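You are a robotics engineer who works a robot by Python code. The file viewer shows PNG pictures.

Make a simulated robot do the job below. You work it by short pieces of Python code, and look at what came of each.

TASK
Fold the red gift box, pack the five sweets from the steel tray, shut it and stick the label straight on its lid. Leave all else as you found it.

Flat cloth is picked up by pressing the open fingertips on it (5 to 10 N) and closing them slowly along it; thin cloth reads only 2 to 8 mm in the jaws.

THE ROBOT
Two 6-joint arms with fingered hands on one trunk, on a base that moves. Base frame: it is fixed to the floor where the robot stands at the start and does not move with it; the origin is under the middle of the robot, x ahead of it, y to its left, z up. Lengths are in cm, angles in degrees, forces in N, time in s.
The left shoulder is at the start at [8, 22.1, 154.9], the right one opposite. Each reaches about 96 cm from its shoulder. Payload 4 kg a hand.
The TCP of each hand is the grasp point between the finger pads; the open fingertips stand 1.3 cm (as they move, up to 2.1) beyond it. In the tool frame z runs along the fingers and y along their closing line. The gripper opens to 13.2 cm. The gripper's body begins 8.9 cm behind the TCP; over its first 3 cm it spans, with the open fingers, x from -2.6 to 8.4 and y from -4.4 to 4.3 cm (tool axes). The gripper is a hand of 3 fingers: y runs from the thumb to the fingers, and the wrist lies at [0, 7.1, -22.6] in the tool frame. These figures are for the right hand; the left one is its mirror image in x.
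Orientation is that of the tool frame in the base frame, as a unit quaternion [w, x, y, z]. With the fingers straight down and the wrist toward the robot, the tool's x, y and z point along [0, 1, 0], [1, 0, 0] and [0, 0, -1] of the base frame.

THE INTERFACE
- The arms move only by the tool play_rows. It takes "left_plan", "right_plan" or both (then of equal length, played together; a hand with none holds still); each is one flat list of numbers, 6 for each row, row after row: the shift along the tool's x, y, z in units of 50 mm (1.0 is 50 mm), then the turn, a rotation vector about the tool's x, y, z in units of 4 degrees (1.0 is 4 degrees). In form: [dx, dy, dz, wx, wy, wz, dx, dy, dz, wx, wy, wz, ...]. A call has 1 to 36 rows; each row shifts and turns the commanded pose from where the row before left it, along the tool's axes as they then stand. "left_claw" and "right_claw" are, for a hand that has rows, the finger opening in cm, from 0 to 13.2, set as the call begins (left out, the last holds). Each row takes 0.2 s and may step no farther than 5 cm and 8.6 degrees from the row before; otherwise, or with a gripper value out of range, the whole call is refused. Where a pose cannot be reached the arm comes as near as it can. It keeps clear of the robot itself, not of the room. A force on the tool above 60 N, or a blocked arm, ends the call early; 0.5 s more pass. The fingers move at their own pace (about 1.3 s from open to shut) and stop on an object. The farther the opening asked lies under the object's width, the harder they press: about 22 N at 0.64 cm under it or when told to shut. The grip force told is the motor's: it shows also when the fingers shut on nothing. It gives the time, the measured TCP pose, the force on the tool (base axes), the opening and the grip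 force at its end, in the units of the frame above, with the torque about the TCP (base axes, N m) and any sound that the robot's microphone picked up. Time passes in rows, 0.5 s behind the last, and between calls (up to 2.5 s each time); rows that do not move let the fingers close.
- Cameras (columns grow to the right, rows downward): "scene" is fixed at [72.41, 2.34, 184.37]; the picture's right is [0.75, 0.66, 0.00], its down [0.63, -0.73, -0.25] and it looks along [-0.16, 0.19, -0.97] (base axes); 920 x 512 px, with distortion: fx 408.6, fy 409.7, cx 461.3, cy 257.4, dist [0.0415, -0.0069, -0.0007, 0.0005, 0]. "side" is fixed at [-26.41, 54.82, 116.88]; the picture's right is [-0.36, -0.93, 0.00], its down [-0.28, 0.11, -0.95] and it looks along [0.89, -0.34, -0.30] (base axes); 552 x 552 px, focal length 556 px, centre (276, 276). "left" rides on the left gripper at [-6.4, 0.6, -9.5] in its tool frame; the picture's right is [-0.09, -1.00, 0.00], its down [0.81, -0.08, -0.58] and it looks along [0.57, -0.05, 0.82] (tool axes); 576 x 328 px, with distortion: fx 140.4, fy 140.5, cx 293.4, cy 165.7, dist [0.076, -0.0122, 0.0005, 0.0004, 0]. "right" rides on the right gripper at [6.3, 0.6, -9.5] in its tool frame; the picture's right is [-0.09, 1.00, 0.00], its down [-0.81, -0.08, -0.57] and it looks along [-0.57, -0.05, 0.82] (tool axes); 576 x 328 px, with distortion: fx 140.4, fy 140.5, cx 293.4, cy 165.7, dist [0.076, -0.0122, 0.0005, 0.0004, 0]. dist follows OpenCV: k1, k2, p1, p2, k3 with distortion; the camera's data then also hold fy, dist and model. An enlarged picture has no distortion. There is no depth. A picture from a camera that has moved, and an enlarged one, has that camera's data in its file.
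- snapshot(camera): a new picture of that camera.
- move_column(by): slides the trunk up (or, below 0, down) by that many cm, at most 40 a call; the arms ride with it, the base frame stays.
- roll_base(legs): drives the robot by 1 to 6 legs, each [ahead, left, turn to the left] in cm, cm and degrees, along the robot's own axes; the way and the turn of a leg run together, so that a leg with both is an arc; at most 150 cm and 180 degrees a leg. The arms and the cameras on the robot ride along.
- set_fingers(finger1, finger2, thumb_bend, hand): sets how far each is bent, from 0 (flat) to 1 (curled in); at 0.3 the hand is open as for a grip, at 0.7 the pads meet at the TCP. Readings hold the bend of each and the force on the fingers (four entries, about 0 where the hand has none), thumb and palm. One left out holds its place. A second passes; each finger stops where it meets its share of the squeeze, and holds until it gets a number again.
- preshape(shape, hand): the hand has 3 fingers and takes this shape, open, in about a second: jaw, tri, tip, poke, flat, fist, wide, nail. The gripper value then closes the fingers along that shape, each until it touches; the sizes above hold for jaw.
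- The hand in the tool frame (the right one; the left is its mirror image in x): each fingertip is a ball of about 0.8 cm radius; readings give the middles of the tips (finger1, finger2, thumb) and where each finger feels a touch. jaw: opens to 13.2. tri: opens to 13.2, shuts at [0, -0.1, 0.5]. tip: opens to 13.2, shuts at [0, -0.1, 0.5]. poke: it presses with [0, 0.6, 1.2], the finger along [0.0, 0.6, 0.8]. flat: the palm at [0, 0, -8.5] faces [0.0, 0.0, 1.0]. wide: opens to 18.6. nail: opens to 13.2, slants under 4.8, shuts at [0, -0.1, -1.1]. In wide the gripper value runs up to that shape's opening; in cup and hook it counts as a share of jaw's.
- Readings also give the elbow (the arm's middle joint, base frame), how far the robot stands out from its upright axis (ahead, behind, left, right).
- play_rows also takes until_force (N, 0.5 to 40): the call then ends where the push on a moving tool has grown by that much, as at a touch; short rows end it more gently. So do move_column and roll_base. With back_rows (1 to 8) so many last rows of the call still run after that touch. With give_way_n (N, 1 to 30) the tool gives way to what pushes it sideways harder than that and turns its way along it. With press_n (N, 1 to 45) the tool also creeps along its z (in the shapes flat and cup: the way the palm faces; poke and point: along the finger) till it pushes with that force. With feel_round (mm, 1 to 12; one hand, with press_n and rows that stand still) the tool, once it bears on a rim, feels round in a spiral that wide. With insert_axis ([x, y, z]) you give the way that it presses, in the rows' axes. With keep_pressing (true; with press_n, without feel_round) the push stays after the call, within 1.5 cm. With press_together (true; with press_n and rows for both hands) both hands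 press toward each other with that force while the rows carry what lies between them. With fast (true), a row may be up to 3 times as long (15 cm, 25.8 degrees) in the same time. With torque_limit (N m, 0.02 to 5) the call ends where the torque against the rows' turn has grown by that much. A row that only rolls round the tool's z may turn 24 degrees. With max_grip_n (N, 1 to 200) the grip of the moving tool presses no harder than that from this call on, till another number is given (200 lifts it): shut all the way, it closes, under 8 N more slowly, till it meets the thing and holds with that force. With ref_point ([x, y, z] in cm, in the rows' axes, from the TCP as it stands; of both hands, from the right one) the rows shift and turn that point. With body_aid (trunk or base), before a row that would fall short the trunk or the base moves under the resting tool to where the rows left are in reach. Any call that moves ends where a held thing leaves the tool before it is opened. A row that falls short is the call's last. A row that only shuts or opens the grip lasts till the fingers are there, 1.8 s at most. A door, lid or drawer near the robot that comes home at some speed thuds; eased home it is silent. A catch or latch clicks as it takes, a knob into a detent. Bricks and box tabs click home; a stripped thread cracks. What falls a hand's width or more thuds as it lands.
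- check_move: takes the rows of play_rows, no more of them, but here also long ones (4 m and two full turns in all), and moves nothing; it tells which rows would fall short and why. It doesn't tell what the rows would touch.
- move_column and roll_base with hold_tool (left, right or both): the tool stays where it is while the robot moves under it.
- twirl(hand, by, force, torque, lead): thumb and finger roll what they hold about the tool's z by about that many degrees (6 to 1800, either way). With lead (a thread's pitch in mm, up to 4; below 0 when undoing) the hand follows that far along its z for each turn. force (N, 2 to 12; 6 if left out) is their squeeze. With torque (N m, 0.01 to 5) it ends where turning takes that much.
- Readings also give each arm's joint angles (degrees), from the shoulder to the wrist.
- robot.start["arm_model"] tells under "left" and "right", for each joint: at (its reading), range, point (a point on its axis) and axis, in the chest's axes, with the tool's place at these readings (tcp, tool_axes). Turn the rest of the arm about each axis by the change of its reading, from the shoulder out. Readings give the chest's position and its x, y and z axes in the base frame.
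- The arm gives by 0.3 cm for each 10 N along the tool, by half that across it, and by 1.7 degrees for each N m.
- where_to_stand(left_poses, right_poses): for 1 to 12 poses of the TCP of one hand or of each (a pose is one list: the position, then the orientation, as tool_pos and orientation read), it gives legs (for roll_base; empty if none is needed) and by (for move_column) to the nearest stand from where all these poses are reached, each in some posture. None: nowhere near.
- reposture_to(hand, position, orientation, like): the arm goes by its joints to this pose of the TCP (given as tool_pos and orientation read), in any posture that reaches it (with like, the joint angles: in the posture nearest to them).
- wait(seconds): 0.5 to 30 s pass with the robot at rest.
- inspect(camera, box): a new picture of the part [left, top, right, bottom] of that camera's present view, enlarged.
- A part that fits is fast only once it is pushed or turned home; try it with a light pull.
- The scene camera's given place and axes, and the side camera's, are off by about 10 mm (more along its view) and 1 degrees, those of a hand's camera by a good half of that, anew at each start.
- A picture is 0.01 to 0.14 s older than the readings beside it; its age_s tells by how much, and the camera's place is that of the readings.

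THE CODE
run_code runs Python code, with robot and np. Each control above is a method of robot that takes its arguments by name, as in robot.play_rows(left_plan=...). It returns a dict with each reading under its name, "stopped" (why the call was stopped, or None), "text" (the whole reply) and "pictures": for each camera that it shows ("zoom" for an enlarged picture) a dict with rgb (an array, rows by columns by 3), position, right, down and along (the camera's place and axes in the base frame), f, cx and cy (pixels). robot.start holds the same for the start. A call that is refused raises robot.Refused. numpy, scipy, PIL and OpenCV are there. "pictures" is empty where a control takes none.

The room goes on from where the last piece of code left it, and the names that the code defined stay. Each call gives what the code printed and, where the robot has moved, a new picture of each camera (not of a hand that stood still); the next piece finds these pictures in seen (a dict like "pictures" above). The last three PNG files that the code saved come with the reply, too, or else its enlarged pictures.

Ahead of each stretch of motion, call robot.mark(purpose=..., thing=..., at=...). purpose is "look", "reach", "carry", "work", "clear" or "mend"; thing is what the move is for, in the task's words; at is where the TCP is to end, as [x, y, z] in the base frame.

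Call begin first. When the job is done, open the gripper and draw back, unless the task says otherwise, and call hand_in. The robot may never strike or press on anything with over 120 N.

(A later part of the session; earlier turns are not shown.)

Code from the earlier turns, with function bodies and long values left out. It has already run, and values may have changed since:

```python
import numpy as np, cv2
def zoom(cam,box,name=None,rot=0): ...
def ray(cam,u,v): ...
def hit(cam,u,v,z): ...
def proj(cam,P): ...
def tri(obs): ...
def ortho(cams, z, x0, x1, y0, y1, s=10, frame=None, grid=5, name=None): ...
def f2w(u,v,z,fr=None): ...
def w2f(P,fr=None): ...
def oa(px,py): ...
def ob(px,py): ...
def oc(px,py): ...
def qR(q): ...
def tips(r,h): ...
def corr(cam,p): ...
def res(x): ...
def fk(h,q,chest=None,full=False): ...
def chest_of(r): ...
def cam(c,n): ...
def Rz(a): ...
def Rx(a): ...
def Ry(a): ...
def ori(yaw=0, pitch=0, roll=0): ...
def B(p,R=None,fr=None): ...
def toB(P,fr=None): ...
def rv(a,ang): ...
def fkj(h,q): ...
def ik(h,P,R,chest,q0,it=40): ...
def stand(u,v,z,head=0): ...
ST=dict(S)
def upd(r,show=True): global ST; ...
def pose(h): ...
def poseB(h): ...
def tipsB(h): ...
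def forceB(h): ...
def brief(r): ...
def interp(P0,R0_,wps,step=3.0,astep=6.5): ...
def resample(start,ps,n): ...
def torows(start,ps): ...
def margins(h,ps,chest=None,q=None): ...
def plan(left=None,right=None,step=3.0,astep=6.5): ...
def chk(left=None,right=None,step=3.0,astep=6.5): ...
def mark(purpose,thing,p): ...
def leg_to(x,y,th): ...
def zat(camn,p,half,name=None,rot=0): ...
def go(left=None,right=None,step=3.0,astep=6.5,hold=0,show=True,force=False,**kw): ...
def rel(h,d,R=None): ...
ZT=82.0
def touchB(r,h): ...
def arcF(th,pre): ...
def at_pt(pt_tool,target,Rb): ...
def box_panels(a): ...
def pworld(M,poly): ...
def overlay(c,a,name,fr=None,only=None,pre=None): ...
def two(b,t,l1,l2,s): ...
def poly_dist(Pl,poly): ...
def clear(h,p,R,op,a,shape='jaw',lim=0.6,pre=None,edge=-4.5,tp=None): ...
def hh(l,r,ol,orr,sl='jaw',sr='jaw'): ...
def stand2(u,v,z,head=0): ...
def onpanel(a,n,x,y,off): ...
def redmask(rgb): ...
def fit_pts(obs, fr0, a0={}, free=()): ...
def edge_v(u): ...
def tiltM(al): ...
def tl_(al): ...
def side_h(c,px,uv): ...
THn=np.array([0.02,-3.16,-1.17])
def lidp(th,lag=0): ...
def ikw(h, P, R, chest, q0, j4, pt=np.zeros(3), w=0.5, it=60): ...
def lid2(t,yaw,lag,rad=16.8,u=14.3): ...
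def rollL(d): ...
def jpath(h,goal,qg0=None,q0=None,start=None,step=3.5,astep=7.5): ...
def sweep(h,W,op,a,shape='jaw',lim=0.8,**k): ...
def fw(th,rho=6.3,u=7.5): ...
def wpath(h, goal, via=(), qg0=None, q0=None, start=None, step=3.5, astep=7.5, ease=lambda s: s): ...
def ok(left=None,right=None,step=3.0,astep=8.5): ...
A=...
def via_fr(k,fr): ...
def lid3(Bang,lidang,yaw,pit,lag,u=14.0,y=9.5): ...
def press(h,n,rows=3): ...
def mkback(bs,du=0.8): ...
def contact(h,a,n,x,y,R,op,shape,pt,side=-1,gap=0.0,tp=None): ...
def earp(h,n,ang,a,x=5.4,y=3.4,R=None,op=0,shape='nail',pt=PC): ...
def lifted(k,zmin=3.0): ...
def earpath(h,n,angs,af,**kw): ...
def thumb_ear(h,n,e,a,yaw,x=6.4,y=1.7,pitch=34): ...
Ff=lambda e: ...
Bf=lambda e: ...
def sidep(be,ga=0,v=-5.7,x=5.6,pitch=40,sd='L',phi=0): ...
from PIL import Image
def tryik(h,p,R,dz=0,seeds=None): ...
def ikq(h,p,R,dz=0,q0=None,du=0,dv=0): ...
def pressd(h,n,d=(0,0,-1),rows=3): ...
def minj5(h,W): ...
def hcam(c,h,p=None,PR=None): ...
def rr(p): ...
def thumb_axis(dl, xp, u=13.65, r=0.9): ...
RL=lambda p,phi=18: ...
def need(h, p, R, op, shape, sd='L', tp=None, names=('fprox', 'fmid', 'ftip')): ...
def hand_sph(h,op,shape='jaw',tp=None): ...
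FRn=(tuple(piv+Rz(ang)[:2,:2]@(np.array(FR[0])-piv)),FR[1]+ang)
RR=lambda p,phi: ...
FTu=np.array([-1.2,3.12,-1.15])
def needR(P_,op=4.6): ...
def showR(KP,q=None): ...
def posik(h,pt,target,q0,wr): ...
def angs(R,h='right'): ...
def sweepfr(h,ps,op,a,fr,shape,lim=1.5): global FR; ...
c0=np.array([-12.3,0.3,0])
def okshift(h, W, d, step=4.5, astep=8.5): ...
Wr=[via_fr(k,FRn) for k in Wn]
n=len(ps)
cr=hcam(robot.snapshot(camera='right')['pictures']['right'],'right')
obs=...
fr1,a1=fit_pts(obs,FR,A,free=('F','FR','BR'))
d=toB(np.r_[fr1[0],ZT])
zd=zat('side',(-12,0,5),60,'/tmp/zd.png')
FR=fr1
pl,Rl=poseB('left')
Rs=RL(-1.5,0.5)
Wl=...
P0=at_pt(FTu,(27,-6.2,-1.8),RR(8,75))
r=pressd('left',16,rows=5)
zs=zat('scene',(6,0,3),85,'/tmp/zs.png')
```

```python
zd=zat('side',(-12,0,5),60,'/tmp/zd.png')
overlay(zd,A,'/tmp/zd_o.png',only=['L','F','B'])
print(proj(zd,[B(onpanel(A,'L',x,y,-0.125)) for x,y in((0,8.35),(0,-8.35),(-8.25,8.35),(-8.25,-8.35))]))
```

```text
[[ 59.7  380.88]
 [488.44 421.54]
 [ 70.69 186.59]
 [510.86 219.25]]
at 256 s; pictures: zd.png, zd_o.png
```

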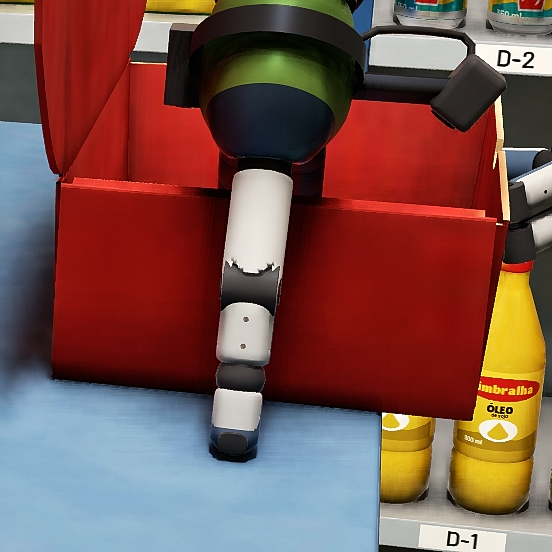

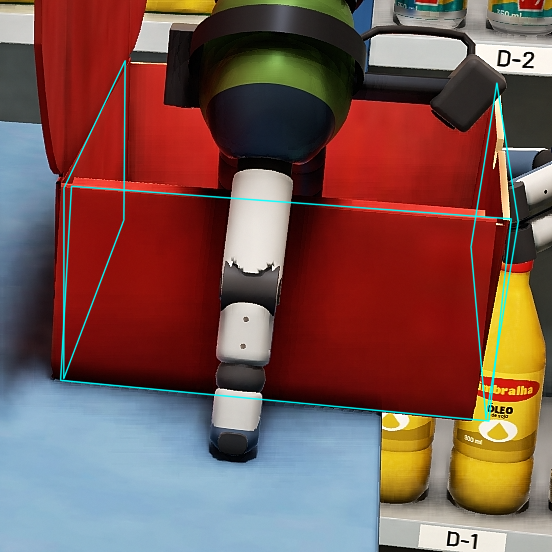

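```python
obs=[(zs,('FR',0,-7.9,0),(340,392)),(zs,('FR',7.75,-6.3,0),(453,397)),(zs,('FR',7.75,-.3,0),(469,377)),(zs,('BR',7.75,6.3,0),(486,394)),(zs,('base',12,-4.35),(422,352)),(zs,('R',8.25,-8.35),(383,490)),(zs,('R',8.25,8.35),(605,447)),(zs,('F',0,-8.1,0),(319,208)),
(zd,('L',0,8.35,-.125),(51,378)),(zd,('L',0,-8.35,-.125),(473,420)),(zd,('L',-8.25,-8.35,-.125),(497,223)),(zd,('L',-8.25,8.35,-.125),(62,189))]
fr1,a1=fit_pts(obs,FR,A,free=('F','FR','BR'))
FR=fr1;A.update(a1);ch=chest_of(ST)
print([round(edge_v(u),2) for u in(-12.6,0,12.6,27)],tipsB('right'))
q0=np.array(ST['right_joint angles'],float)
P1=at_pt(FTu,(25,-2,8.8),RR(48,32));q1,e,m=ik('right',*B(*P1),ch,[35,-8,0,99,26,-69,-131],it=100);print(q0,q1,e,m)
q=q0;WLk=[]
for tgt,s in[((27,-6.1,-0.9),0.0),((27,-6.1,0.1),0.04),((27,-6.0,1.2),0.10),((26.9,-5.8,2.4),0.19),((26.8,-5.5,3.5),0.29),((26.7,-5.2,4.4),0.36),((26.5,-4.7,5.3),0.49),((26.3,-4.2,6.2),0.6),((26,-3.5,7.1),0.73),((25.5,-2.8,8),0.86),((25,-2,8.8),1)]:
    q,P_=posik('right',FTu,tgt,q,q0[4:]+(q1-q0)[4:]*s);n=needR(P_);t=max(n[0],0) if n else 0;WLk.append(P_)
    print(tgt,np.round(q).astype(int),angs(P_[1]),n,{a:b for a,b in clear('right',*P_,4.6,dict(A,R=t),'nail',lim=1.2,edge=edge_v(28)).items() if not(a=='iR' and b[0][0]=='f')})
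FTr=np.array([0,3.12,-1.15])
KPr=[(23,-1.6,10.9,50,21),(20,-0.6,12.7,46,15),(17,0,13.7,42,14),(14.2,0,14.0,38,14),(12.2,0,13.8,35,14),(10.4,0,13.1,32,13),(9,0,12,29,12),(8.1,0,10.6,26,11),(7.8,0,9,22,10),(7.7,0,7.5,18,8),(7.7,0,6,13,6),(7.7,0,4.8,9,5)]
WR=[at_pt(FTr,k[:3],RR(*k[3:])) for k in KPr]
for k,P_ in zip(KPr,WR):
    n=needR(P_);t=n[0];r_=ikq('right',*P_,q0=q);q=r_[0]
    print(k,n,{a:b for a,b in clear('right',*P_,4.6,dict(A,R=min(t,90),iR=max(t-90,0),FR=90,BR=90),'nail',lim=0.6).items() if not(a=='iR' and b[0][0]=='f')},r_[1],hh(poseB('left'),P_,13.2,4.6,'jaw','nail'))
print(minj5('right',WLk),ok(right=WLk+WR[:8]))
```

```text
fit [ 63.34 -13.09] -38.76 {'B': 87.0, 'F': 87.3, 'lid': 0.5, 'FL': 90.0, 'FR': 75.3, 'dR': 6.0, 'BR': 73.6, 'BL': 90.0, 'L': 90.0, 'iL': 180.0, 'R': 0.0, 'iR': 0.0} res 0.22
[np.float64(-4.82), np.float64(-4.62), np.float64(-4.43), np.float64(-4.21)] [[26.87 -6.6  -4.09]
 [26.84 -5.87 -1.75]
 [33.1  -5.48 -3.13]]
[  28.5  -12.5    0.    49.7    7.2   40.2 -102.6] [  34.76   -5.84    0.     86.22   27.77  -60.5  -135.62] 0.005419914002548807 36.38251765984933
(27, -6.1, -0.9) [  29  -13    0   51    7   40 -103] (8, 76, -1) (1.5, 'iR', 'fmid', [4.2, -7.8, -1.0], 'normal', 1) {'table': ('ttip', 0.6)}
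(27, -6.1, 0.1) [  29  -15    0   57    8   36 -104] (8, 75, -1) (6.5, 'iR', 'fmid', [3.7, -7.8, -1.0], 'normal', 4) {'table': ('ttip', 0.6)}
(27, -6.0, 1.2) [  29  -18    0   63    9   30 -106] (9, 73, 0) (12.0, 'iR', 'fmid', [3.8, -8.4, -0.8], 'normal', 36) {'table': ('ttip', 0.5)}
(26.9, -5.8, 2.4) [  29  -20    0   71   11   21 -109] (10, 70, 1) (18.5, 'iR', 'fmid', [4.0, -8.2, -0.9], 'normal', 23) {'table': ('ttip', 0.6)}
(26.8, -5.5, 3.5) [  29  -22    0   78   13   11 -112] (12, 66, 3) (24.5, 'iR', 'fmid', [4.4, -8.4, -0.7], 'normal', 43) {'table': ('ttip', 1.1)}
(26.7, -5.2, 4.4) [  30  -23    0   83   15    4 -114] (14, 63, 3) (29.5, 'iR', 'fmid', [4.8, -8.1, -1.0], 'normal', 22) {}
(26.5, -4.7, 5.3) [  31  -22    0   88   17   -9 -119] (18, 58, 5) (35.0, 'iR', 'fmid', [5.7, -8.1, -0.9], 'normal', 22) {}
(26.3, -4.2, 6.2) [  32  -21    0   91   20  -20 -122] (22, 53, 6) (40.0, 'iR', 'fprox', [7.1, -8.3, -0.9], 'normal', 36) {}
(26, -3.5, 7.1) [  34  -18    0   93   22  -33 -127] (29, 48, 6) (43.5, 'iR', 'fprox', [8.1, -7.3, -1.2], 'normal', 3) {}
(25.5, -2.8, 8) [  34  -13    0   92   25  -46 -131] (37, 42, 5) (44.5, 'iR', 'fmid', [8.3, -5.6, -1.0], 'normal', 12) {}
(25, -2, 8.8) [  35   -6    0   86   28  -61 -136] (48, 32, 0) (45.5, 'iR', 'fmid', [8.0, -3.7, -1.0], 'normal', 0) {}
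(23, -1.6, 10.9, 50, 21) (56.0, 'iR', 'fmid', [8.1, -1.4, -0.9], 'normal', 4) {} 41 (22.1, 'housing', 'fmid')
(20, -0.6, 12.7, 46, 15) (69.0, 'iR', 'fmid', [7.3, 0.1, -1.0], 'normal', 0) {} 35 (18.5, 'housing', 'fmid')
(17, 0, 13.7, 42, 14) (80.5, 'iR', 'fmid', [7.2, 0.7, -1.0], 'normal', 0) {} 33 (15.2, 'housing', 'fmid')
(14.2, 0, 14.0, 38, 14) (92.5, 'iR', 'fmid', [6.4, -1.6, -1.0], 'normal', 0) {} 32 (12.4, 'housing', 'fmid')
(12.2, 0, 13.8, 35, 14) (111.0, 'iR', 'fmid', [6.3, -1.6, -1.0], 'normal', 0) {} 31 (10.3, 'housing', 'fprox')
(10.4, 0, 13.1, 32, 13) (129.0, 'iR', 'ftip', [4.3, -1.2, -0.9], 'normal', 0) {} 30 (8.5, 'housing', 'fprox')
(9, 0, 12, 29, 12) (151.0, 'iR', 'ftip', [4.2, -1.2, -0.9], 'normal', 0) {} 29 (7.4, 'housing', 'fprox')
(8.1, 0, 10.6, 26, 11) (171.5, 'iR', 'ftip', [4.3, -1.2, -0.9], 'normal', 0) {'R': ('ttip', 0.2), 'sR': ('ttip', 0.3)} 29 (7.1, 'housing', 'fprox')
(7.8, 0, 9, 22, 10) (191.5, 'iR', 'ftip', [4.2, -1.2, -0.9], 'normal', 0) {'BR': ('ttip', 0.4), 'R': ('ttip', 0.1)} 28 (6.0, 'housing', 'housing')
(7.7, 0, 7.5, 18, 8) (208.5, 'iR', 'ftip', [4.5, -1.2, -0.9], 'normal', 0) {'BR': ('ttip', 0.5), 'R': ('ttip', 0.2)} 26 (4.0, 'housing', 'housing')
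(7.7, 0, 6, 13, 6) (222.5, 'iR', 'ftip', [5.0, -1.2, -0.9], 'normal', 0) {'R': ('ttip', 0.3)} 24 (1.7, 'housing', 'housing')
(7.7, 0, 4.8, 9, 5) (231.0, 'iR', 'ftip', [5.7, -1.2, -0.9], 'normal', 0) {'R': ('ttip', 0.4)} 23 (-0.1, 'housing', 'housing')
(np.float64(3.9), np.float64(13.1), 14) (True, 'every row is in reach')
at 256 s; pictures: scene, side
```

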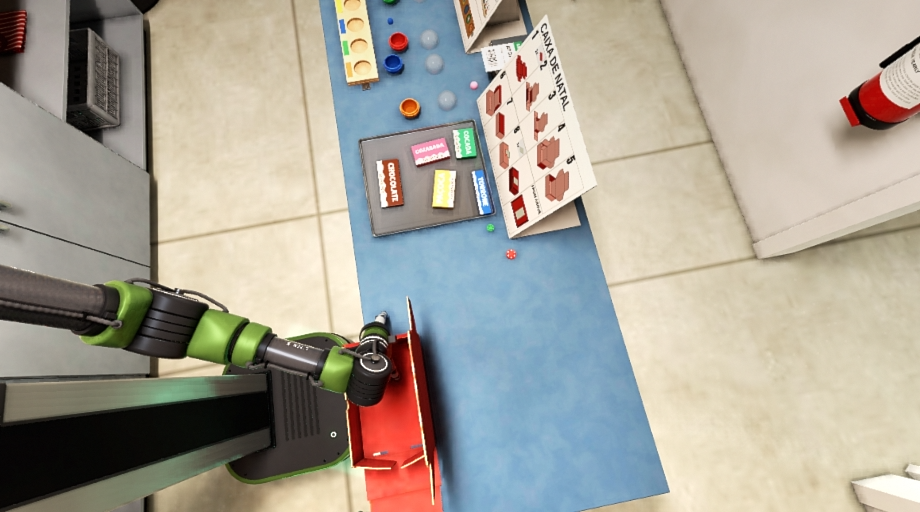

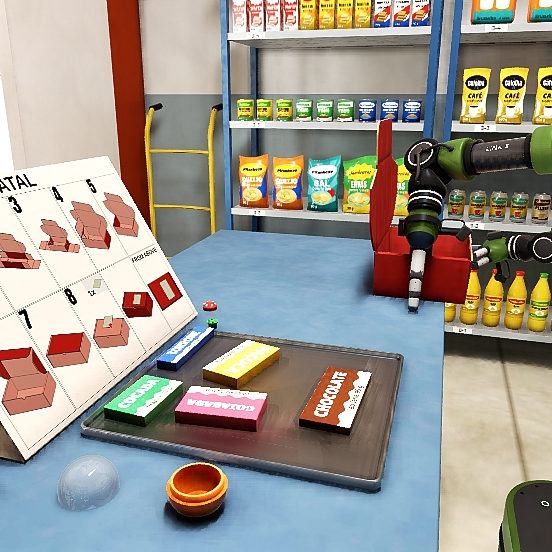

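```python
q=q0;WLk=[]
for tgt,s in[((27,-6.1,-0.9),0.0),((27,-6.1,0.1),0.04),((27,-6.0,1.2),0.10),((26.9,-5.8,2.4),0.19),((26.8,-5.5,3.5),0.26),((26.7,-5.2,4.4),0.335),((26.5,-4.7,5.3),0.465),((26.3,-4.2,6.2),0.59),((26,-3.5,7.1),0.72),((25.5,-2.8,8),0.86),((25,-2,8.8),1)]:
    q,P_=posik('right',FTu,tgt,q,q0[4:]+(q1-q0)[4:]*s);WLk.append(P_)
print(minj5('right',WLk))
mark('work','right side wall of the box (fold it up)',WR[2][0])
r=go(right=WLk[:4],astep=8.5,until_force=9)
print(tipsB('right'),touchB(r,'right'))
```

```text
(np.float64(6.5), np.float64(13.1), 14)
t 258.8 stopped: None
  left tcp [-11.27   0.55   1.28] F [-3.61 -0.46 15.7 ] open 13.13 grip 0.1 ff [11.6, 4.0, 0.0, 0.0, 0.2, 0.1] q [-27  13   0  67 -36 -97 -62]
  right tcp [29.74 -4.88  0.84] F [ 1.94 -1.14 -1.7 ] open 4.64 grip 0.0 ff [0.0, 1.8, 0.0, 0.0, 0.0, 0.0] q [  29  -21    0   72    9   21 -107]
    left_still pressing with : 16
    left_touch : [[-1.37, 7.83, 1.08], [1.14, 7.5, 1.15], None]
    right_touch : [None, [-1.93, 5.71, -2.63], None]
    right joints allow a turn about the tool's z of : [10.0, -120.0]
[[26.88 -6.84  0.3 ]
 [26.88 -5.89  2.56]
 [33.1  -5.53  1.01]] [None, array([24.6 , -7.54,  3.97]), None]
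at 259 s; pictures: scene, right, side
```

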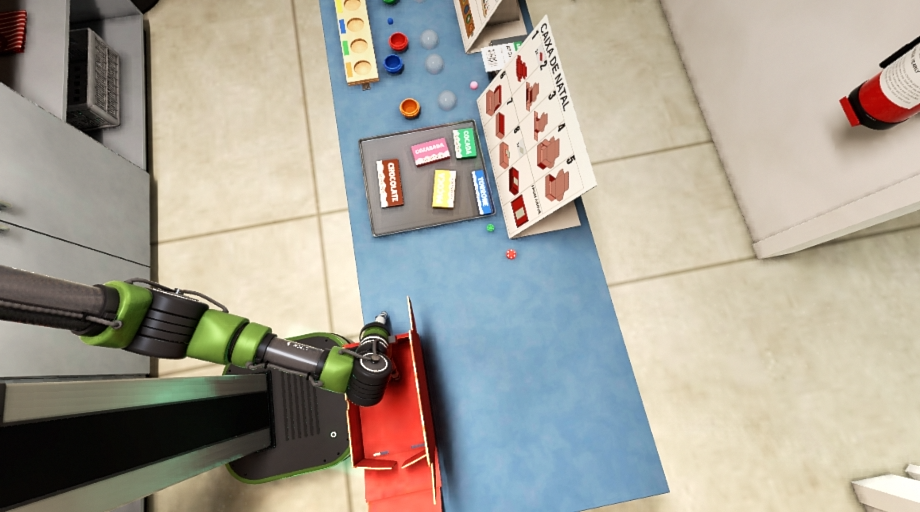

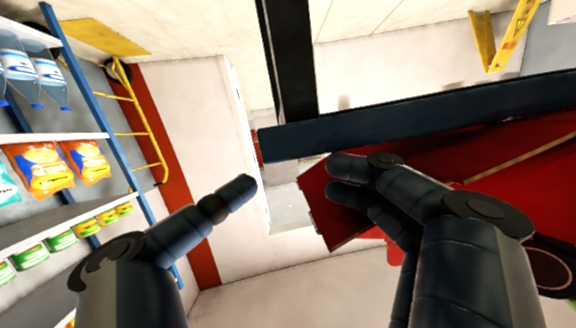

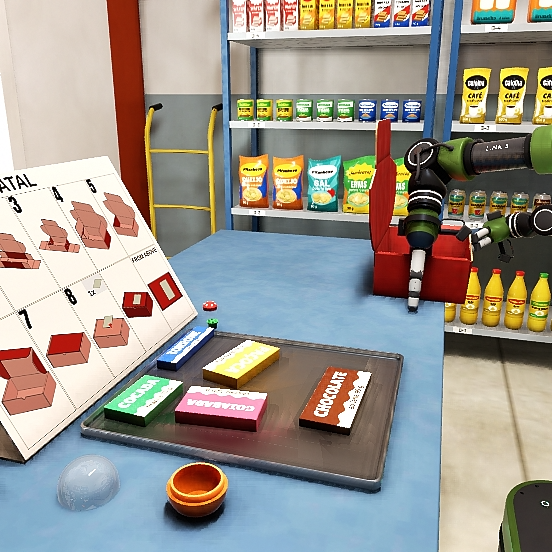

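```python
r=go(right=WLk[4:]+[w+(2.0,) for w in WR[:3]],astep=8.5)
print(tipsB('right'),touchB(r,'right'))
zs=zat('scene',(6,0,5),85,'/tmp/zs.png')
overlay(zs,dict(A,R=80,FR=82,BR=82),'/tmp/zs_o.png',only=['base','F','B','FR','BR','R','iR','L'])
```

```text
t 262.9 stopped: None
  left tcp [-11.02   0.8    1.44] F [-2.11  0.87 15.8 ] open 13.15 grip 0.1 ff [12.6, 3.2, 0.0, 0.0, 0.1, 0.1] q [-27  13   0  66 -35 -97 -62]
  right tcp [18.7   0.9  10.75] F [ 2.02 -0.43 -0.2 ] open 4.67 grip 0.1 ff [0.0, 0.0, 0.0, 0.1, 1.5, 0.0] q [  15   -4    0   99    5  -82 -104]
    left_still pressing with : 16
    left_touch : [[-1.38, 7.84, 1.06], [1.07, 7.44, 1.03], None]
    right_touch : [None, None, [-0.01, -2.65, -0.73]]
    right joints allow a turn about the tool's z of : [50.0, -50.0]
[[16.96 -0.93 13.29]
 [17.06  1.32 13.83]
 [21.9   1.18  9.57]] [None, None, array([21.16,  1.21,  9.56])]
at 263 s; pictures: scene, right, side, zs.png, zs_o.png
```

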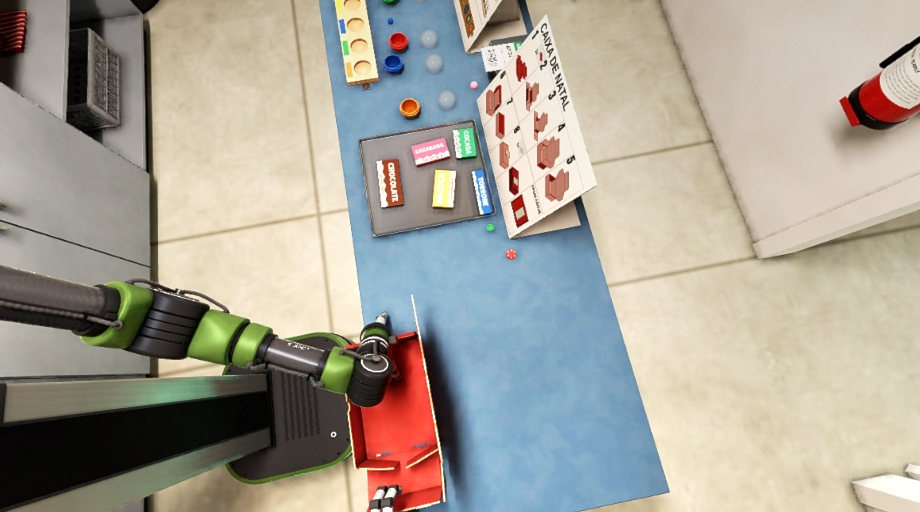

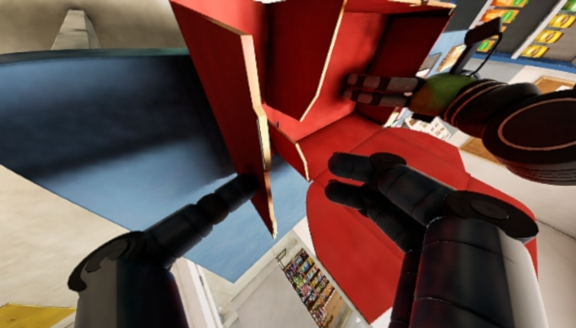

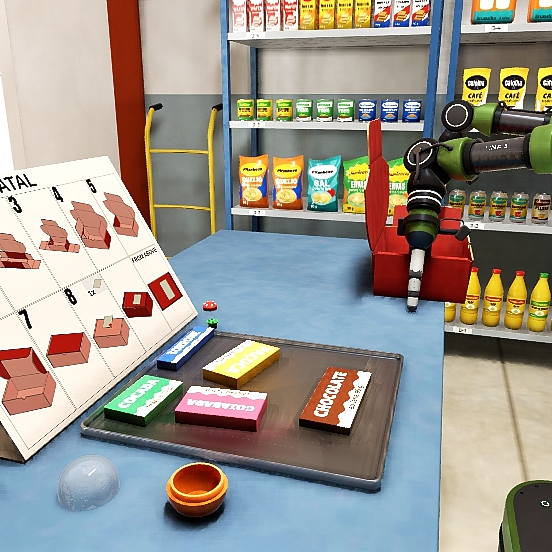

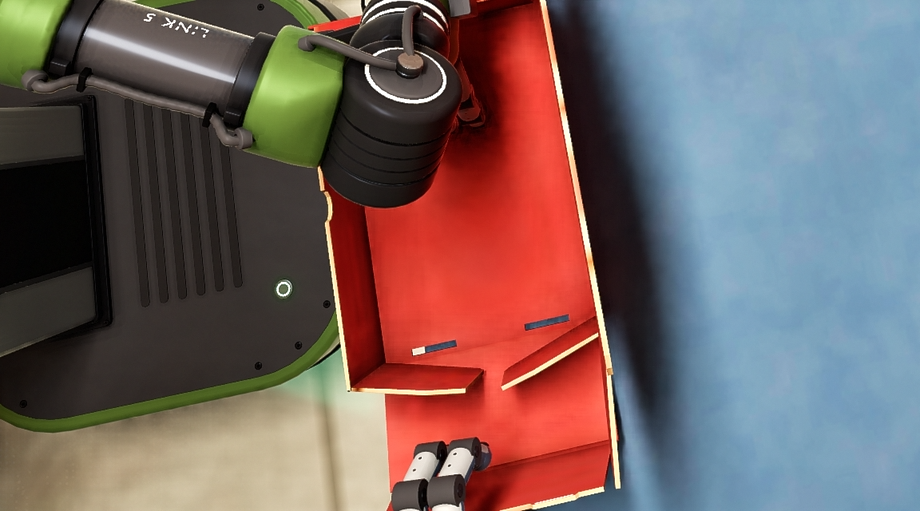

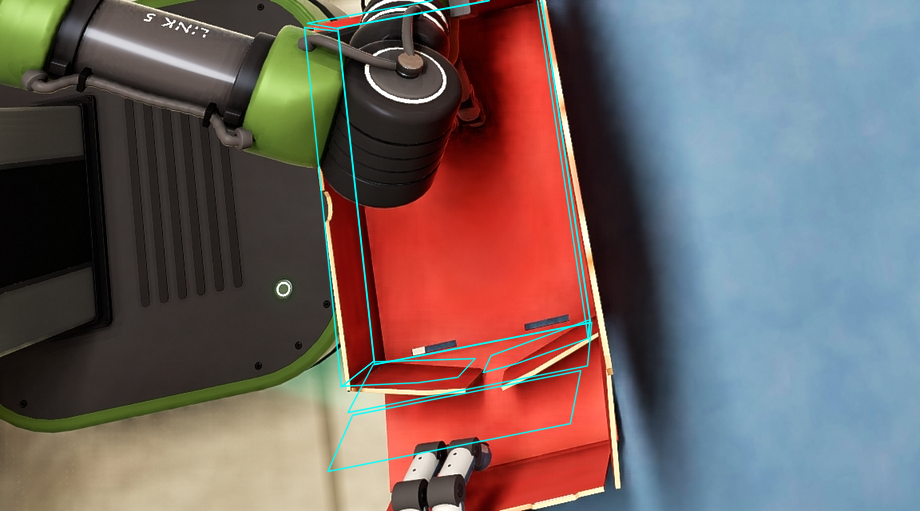

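```python
zs=zat('scene',(14,0,4),42,'/tmp/zs.png')
rawr=robot.snapshot(camera='right')['pictures']['right'];cr=hcam(rawr,'right')
Image.fromarray(rawr['rgb'][:260,130:480]).resize((1050,780),Image.LANCZOS).save('/tmp/cr.png')
zd=zat('side',(-12,0,8),70,'/tmp/zd.png')
```

```text
at 263 s; pictures: zs.png, cr.png, zd.png
```

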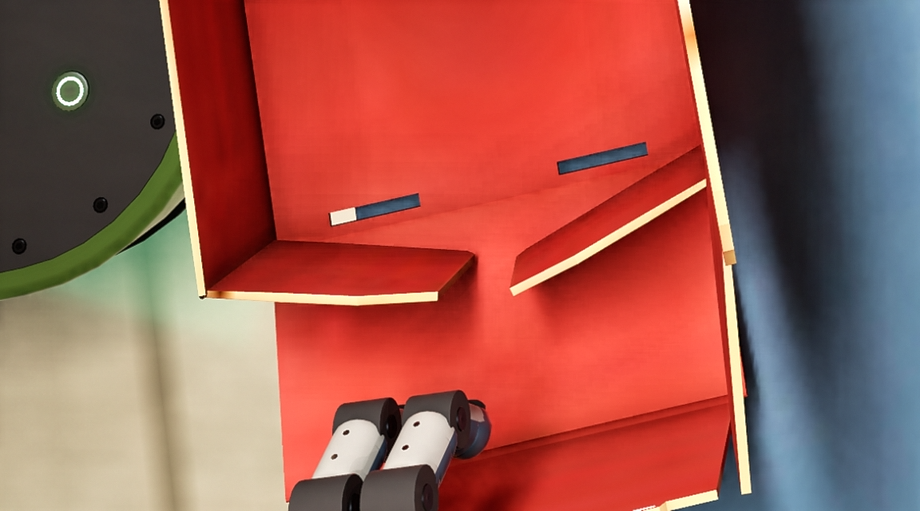

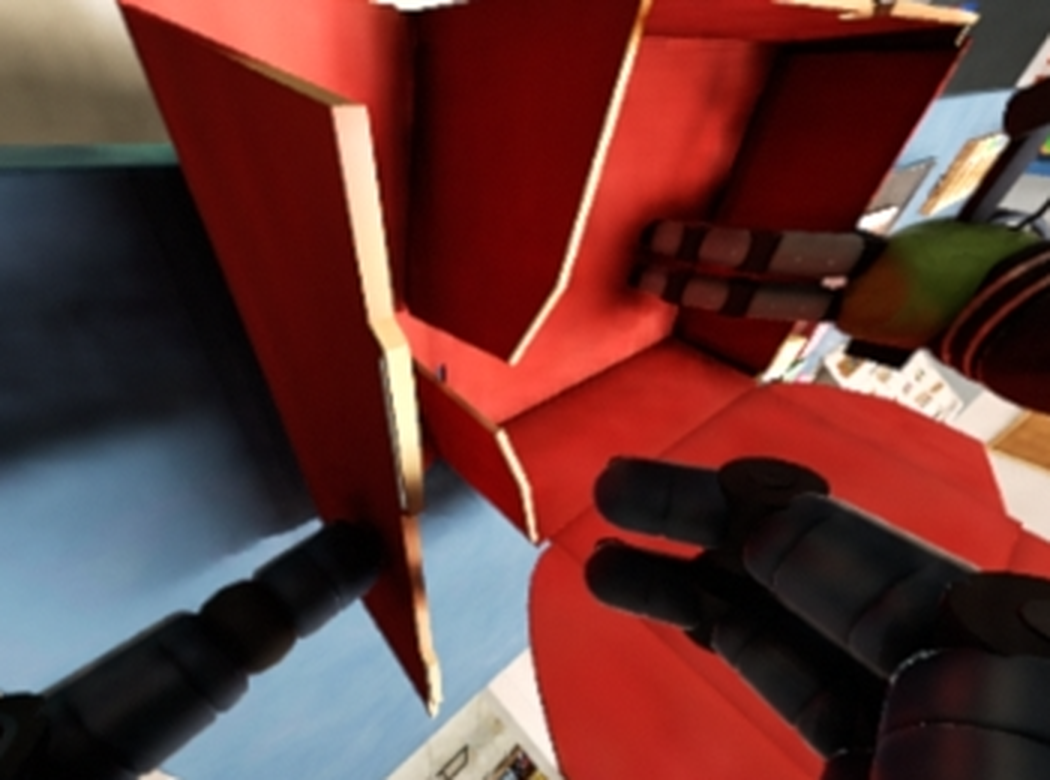

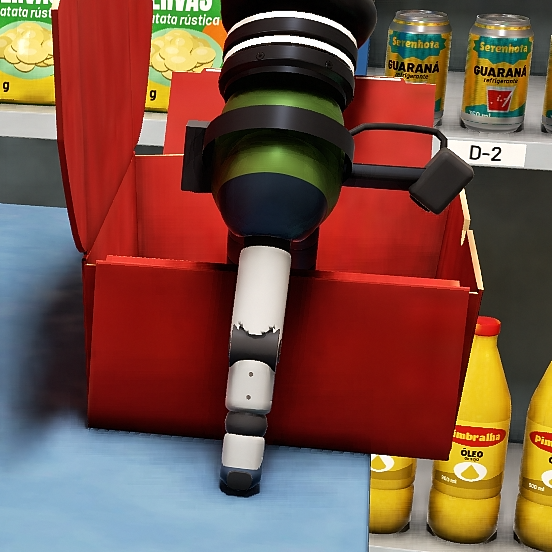

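```python
cp=lambda x,y:(130+x/3,y/3)
obs=[(zs,('FR',0,-7.9,0),(206,293)),(zs,('FR',7.75,-6.3,0),(437,297)),(zs,('FR',7.75,-.3,0),(474,256)),(zs,('BR',7.75,6.3,0),(513,290)),(zs,('BR',7.75,.3,0),(518,257)),(zs,('BR',0,7.9,0),(708,182)),
(zs,('base',12,-4.35),(374.5,210)),(zs,('base',12,4.35),(602.5,158.5)),(zs,('iR',8.05,7.6,0),(716,494)),(zs,('R',8.25,7.9),(727,396)),(zs,('R',8.25,-8.35),(287,497)),
(cr,('iR',8.05,-7.6,0),cp(348,104)),(cr,('iR',8.05,7.6,0),cp(432,712)),(cr,('FR',7.75,-6.3,0),cp(513,360)),(cr,('BR',7.75,6.3,0),cp(500,428)),(cr,('BR',0,7.9,0),cp(534,540)),
(zd,('iR',8.05,7.6),(171,72)),(zd,('iR',8.05,-7.6),(434,83)),(zd,('L',0,8.35,-.125),(88,427)),(zd,('L',0,-8.35,-.125),(449,459)),(zd,('L',-8.25,-8.35,-.125),(470,293)),(zd,('F',-12.35,-8.1,-.125),(484,290)),(zd,('B',-12.35,8.1,-.125),(83,256))]
fr1,a1=fit_pts(obs,FR,dict(A,R=20,iR=70),free=('F','B','FR','BR','R','iR'))
overlay(zs,a1,'/tmp/zs_o.png',fr=fr1,only=['base','F','B','FR','BR','R','iR'])
overlay(cr,a1,'/tmp/cr_o.png',fr=fr1,only=['F','FR','BR','R','iR'])
im=Image.open('/tmp/cr_o.png').crop((130,0,480,260));im.resize((1050,780),Image.LANCZOS).save('/tmp/cr_o.png')
P=box_panels(a1)
for n,y in(('FR',-.3),('BR',.3)):
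    c=onpanel(a1,n,7.75,y,-0.125);M=P['R'][0];print(n,c,'in outer wall frame',(c-M[:3,3])@M[:3,:3])
```

```text
fit [ 63.66 -12.85] -37.13 {'B': 86.1, 'F': 85.5, 'lid': 0.5, 'FL': 90.0, 'FR': 76.0, 'dR': 6.0, 'BR': 73.4, 'BL': 90.0, 'L': 90.0, 'iL': 180.0, 'R': 20.2, 'iR': 68.6} res 0.32
FR [14.34 -0.81  1.02] in outer wall frame [ 1.94 -0.81  0.23]
BR [14.68  0.89  0.92] in outer wall frame [2.23 0.89 0.03]
at 263 s; pictures: zs_o.png, cr_o.png
```

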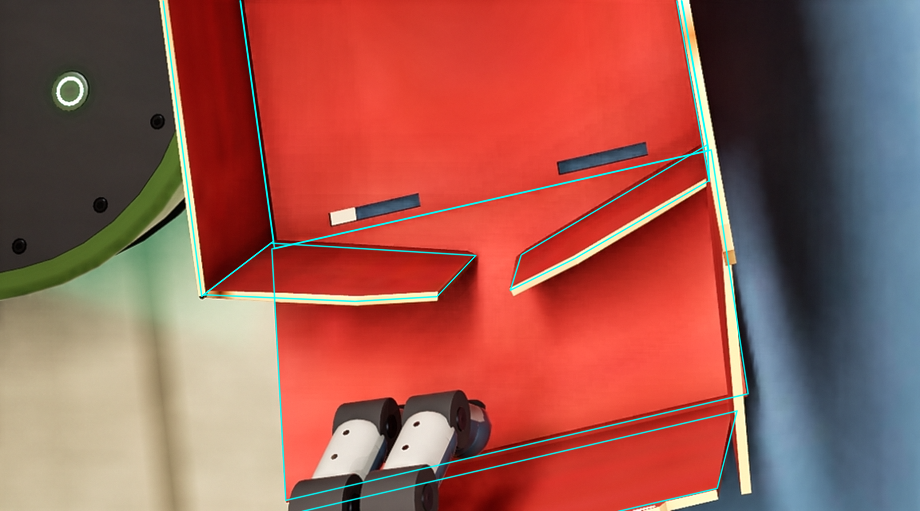

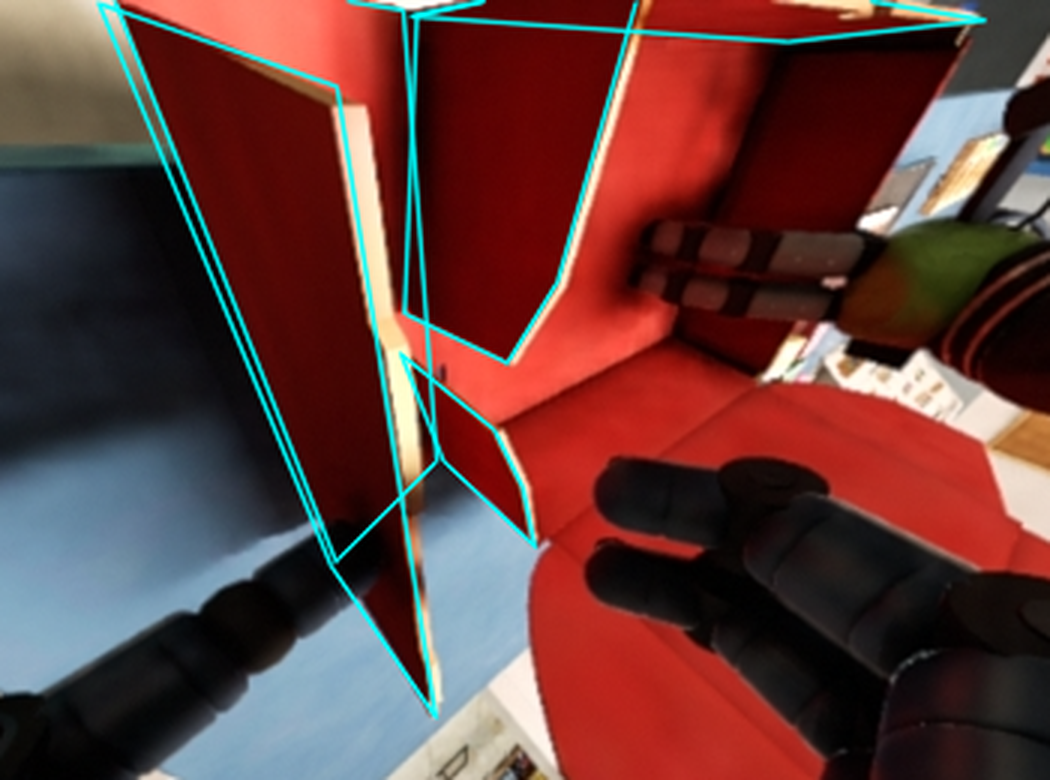

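```python
FR=fr1;A.update(a1);ch=chest_of(ST)
PZ2=np.array([0,-0.7,-1.25]);Rp=RR(10,8)
pin=at_pt(PZ2,onpanel(A,'iR',5.0,0.3,0),Rp)
mid=at_pt(THn,(22.2,0.8,8.9),RR(26,11))
print(pin[0],sweep('right',[mid,pin],4.6,dict(A,iR=60),'nail',lim=1.0),hh(poseB('left'),pin,13.2,4.6,'jaw','nail'))
mark('mend','right inner wall of the box (pinch it)',pin[0])
r=go(right=[mid,pin],step=1.2,astep=6.5,show=False)
r=robot.play_rows(right_plan=[0.]*6*3,right_claw=0);upd(r)
print(tipsB('right'),touchB(r,'right'))
r=pressd('left',24,rows=3)
```

```text
[19.89  0.45  7.36] {'iR': ('ttip', -0.6, 0)} (10.2, 'housing', 'housing')
t 268.0 stopped: None
  left tcp [-11.1    0.73   1.43] F [-0.77  1.18 15.8 ] open 13.2 grip 0.0 ff [12.0, 3.9, 0.0, 0.1, 0.3, 0.0] q [-27  13   0  67 -35 -97 -62]
  right tcp [19.79  0.62  7.55] F [0.54 0.28 0.9 ] open 0.41 grip 21.8 ff [7.6, 7.6, 0.1, 0.0, 15.9, 0.0] q [ -4  -1   0  95 -30 -88 -85]
    left_mean force : [0.04, 0.98, 15.41]
    left_still pressing with : 16
    left_touch : [[-1.34, 7.8, 1.07], [1.11, 7.33, 1.02], None]
    right_mean force : [1.01, -0.35, 0.33]
    right_touch : [[1.26, -0.75, -1.06], [-0.99, -0.94, -1.16], [0.02, -1.09, -1.52]]
    right joints allow a turn about the tool's z of : [50.0, -70.0]
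[[20.21 -0.72  8.53]
 [20.28  1.66  8.96]
 [21.76  0.43  8.7 ]] [array([20.71, -0.76,  8.27]), array([20.92,  1.46,  8.65]), array([21.13,  0.41,  8.84])]
t 269.0 stopped: None
  left tcp [-11.26   0.77   1.31] F [-1.76 -0.33 23.5 ] open 13.1 grip 0.0 ff [14.3, 5.6, 0.1, 0.0, 2.9, 0.0] q [-27  13   0  66 -35 -97 -62]
  right tcp [19.79  0.61  7.55] F [-0.18  0.24 -0.6 ] open 0.35 grip 22.5 ff [7.8, 8.0, 0.0, 0.1, 16.4, 0.1] q [ -4  -1   0  95 -30 -88 -85]
    left_mean force : [-1.25, 1.01, 20.44]
    left_still pressing with : 24
    left_touch : [[-1.4, 7.96, 1.12], [1.02, 7.57, 1.03], [0.07, -7.48, 1.24]]
    right_mean force : [0.78, -0.06, 0.09]
    right_touch : [[1.27, -0.76, -1.18], [-0.98, -0.79, -1.11], [-0.06, -1.14, -1.39]]
    left joints allow a turn about the tool's z of : [100.0, -240.0]
at 269 s; pictures: scene, right, side
```

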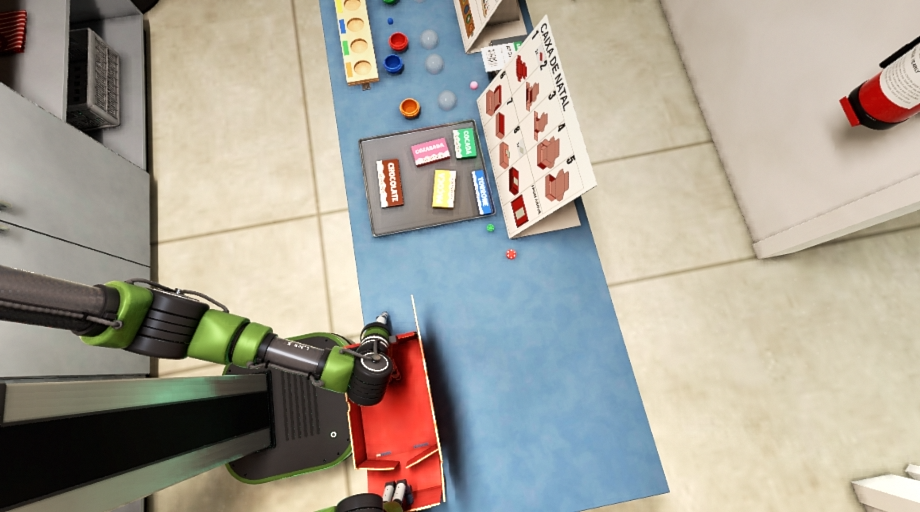

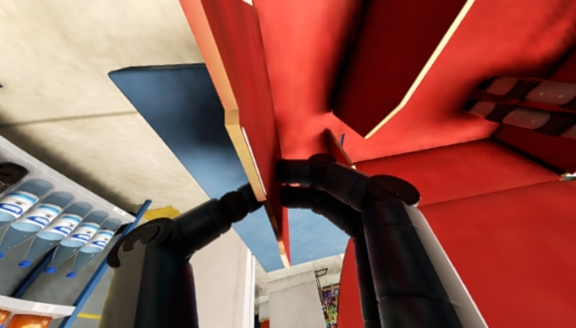

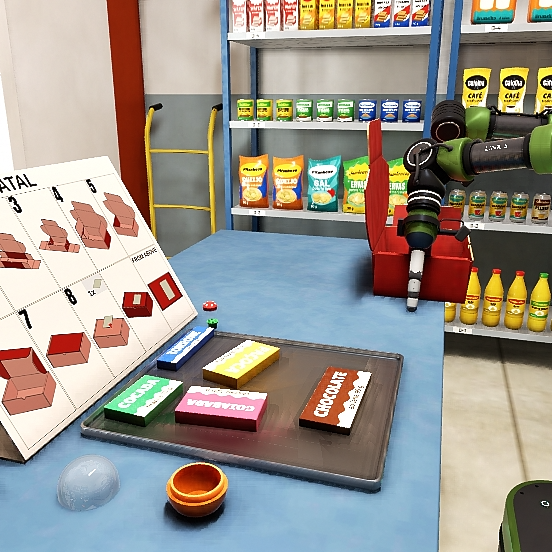

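```python
pq,Rq=poseB('right');b0=20.2
def pinp(be): return onpanel({'R':be,'iR':89-be},'iR',5.2,0,0)
W=[(pq+pinp(be)-pinp(b0),Rq) for be in np.arange(23,39,2.5)]
mark('work','right side wall of the box (fold it up)',W[-1][0])
r=go(right=W,until_force=6)
print(tipsB('right'),touchB(r,'right'))
zs=zat('scene',(12,0,4),50,'/tmp/zs.png')
```

```text
t 270.5 stopped: stopped in row 5 (right hand): the force on the tool changed by as much as was asked; the commanded pose now lies on the row's line, as far along as the tool got
  left tcp [-11.24   0.78   1.32] F [-2.42 -0.95 23.5 ] open 13.14 grip 0.1 ff [15.6, 5.6, 0.0, 0.0, 1.9, 0.1] q [-27  13   0  66 -35 -97 -62]
  right tcp [19.36  0.45  8.09] F [ 0.7 -0.1 -3.4] open 0.32 grip 21.8 ff [7.4, 7.2, 0.0, 0.1, 15.2, 0.1] q [ -4  -1   0  96 -30 -89 -85]
    left_still pressing with : 24
    left_touch : [[-1.38, 7.91, 1.04], [1.11, 7.48, 1.1], [-0.02, -7.57, 1.13]]
    right_touch : [[1.18, -0.71, -1.23], [-1.13, -0.77, -1.28], [-0.02, -1.14, -1.46]]
    right joints allow a turn about the tool's z of : [40.0, -70.0]
    stopped in row 5 (right hand) : the force on the tool changed by as much as was asked; the commanded pose now lies on the row's line, as far along as the tool got
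[[19.72 -0.83  9.02]
 [19.79  1.54  9.39]
 [21.3   0.25  9.17]] [array([20.28, -0.87,  8.99]), array([20.35,  1.41,  9.36]), array([20.74,  0.3 ,  9.31])]
at 270 s; pictures: scene, right, side, zs.png
```

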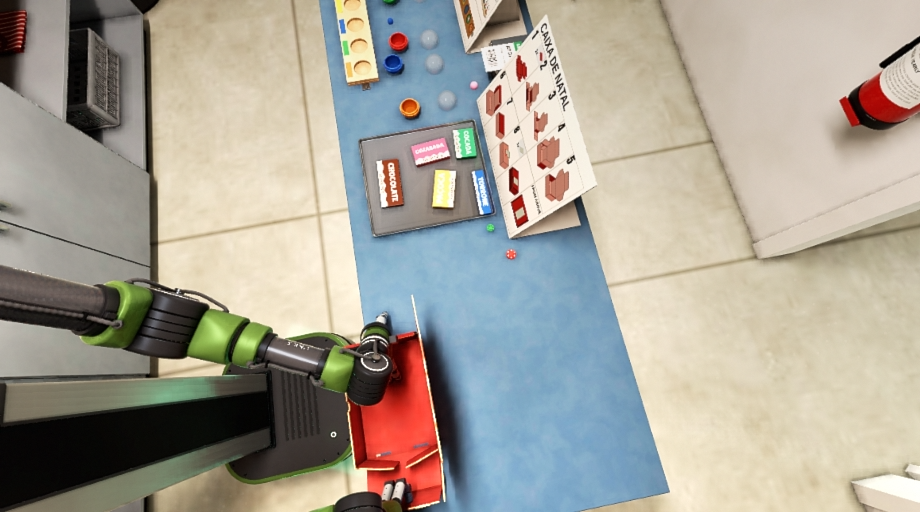

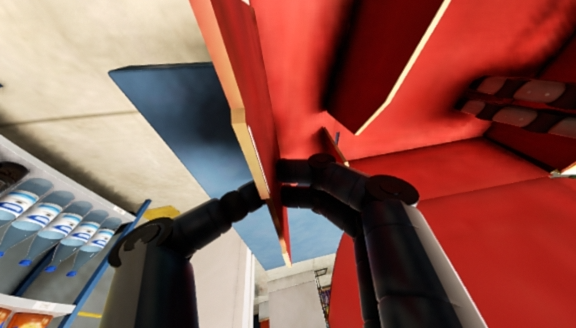

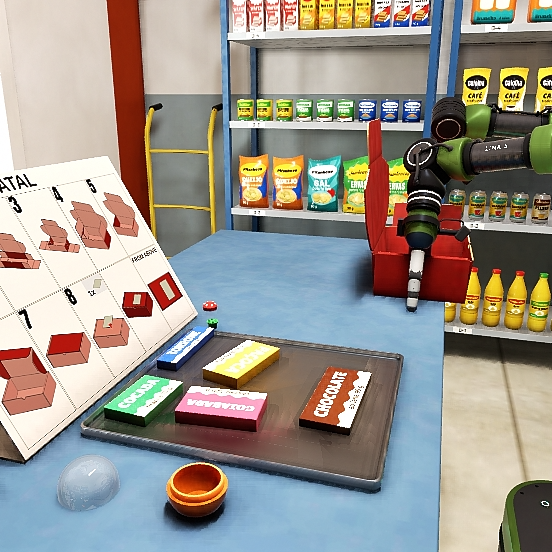

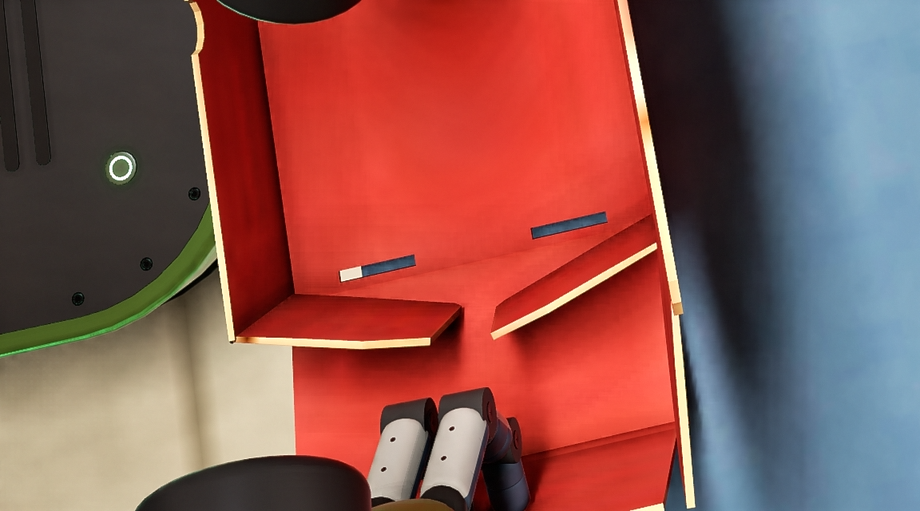

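```python
TP=lambda u,z,p,phi=1,v=0.05: at_pt(THn,(u,v,z),RR(p,phi))
Wa=[((19.9,0.4,7.5),RR(10,8),0.4),((20.8,0.2,7.2),RR(8,6),0.6),TP(24.2,6.6,3,3)+(0.8,),TP(24.1,4.6,0)+(0.8,)]
a=dict(A,R=12,iR=50)
print(sweep('right',Wa[1:],4.6,a,'nail',lim=1.0),margins('right',plan(right=Wa)['right']),hh(poseB('left'),TP(19,8.4,-8),13.2,4.6,'jaw','nail'))
mark('mend','right ears of the box (push them in)',Wa[-1][0])
r=go(right=Wa,right_claw=4.6,until_force=8)
print(tipsB('right'),touchB(r,'right'))
zs=zat('scene',(14,0,4),42,'/tmp/zs.png')
rawr=robot.snapshot(camera='right')['pictures']['right'];cr=hcam(rawr,'right')
overlay(cr,a,'/tmp/cr_o.png',only=['FR','BR','R','iR'])
Image.open('/tmp/cr_o.png').resize((1152,656),Image.LANCZOS).save('/tmp/cr_o.png')
```

```text
{'iR': ('ttip', -0.9, 1), 'BR': ('fmid', -0.1, 8), 'FR': ('fmid', 0.1, 8)} {'margin': np.float64(24.5), 'at': 7, 'n': 11, 'err': np.float64(0.02), 'dq': np.float64(2.3), 'q': array([ -8,   5,   0,  80, -40, -90, -81])} (-0.8, 'housing', 'housing')
t 274.6 stopped: None
  left tcp [-11.22   0.78   1.33] F [-0.72 -1.04 23.7 ] open 13.17 grip 0.0 ff [17.7, 3.0, 0.0, 0.0, 2.8, 0.0] q [-27  13   0  66 -35 -97 -62]
  right tcp [21.12  0.04  3.42] F [-0.34 -0.38 -0.5 ] open 4.16 grip 0.0 ff [0.1, 0.8, 0.1, 0.1, 0.3, 0.0] q [ -8   4   0  82 -40 -90 -81]
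    left_still pressing with : 24
    left_touch : [[-1.4, 7.92, 1.08], [1.12, 7.47, 1.18], [0.04, -7.56, 1.2]]
    right_touch : [None, [-1.38, 6.4, -3.46], None]
    right joints allow a turn about the tool's z of : [50.0, -80.0]
[[18.35 -1.19  4.52]
 [18.36  1.21  4.59]
 [24.19  0.01  4.6 ]] [None, array([14.72,  1.34,  6.92]), None]
at 275 s; pictures: scene, right, side, zs.png, cr_o.png
```

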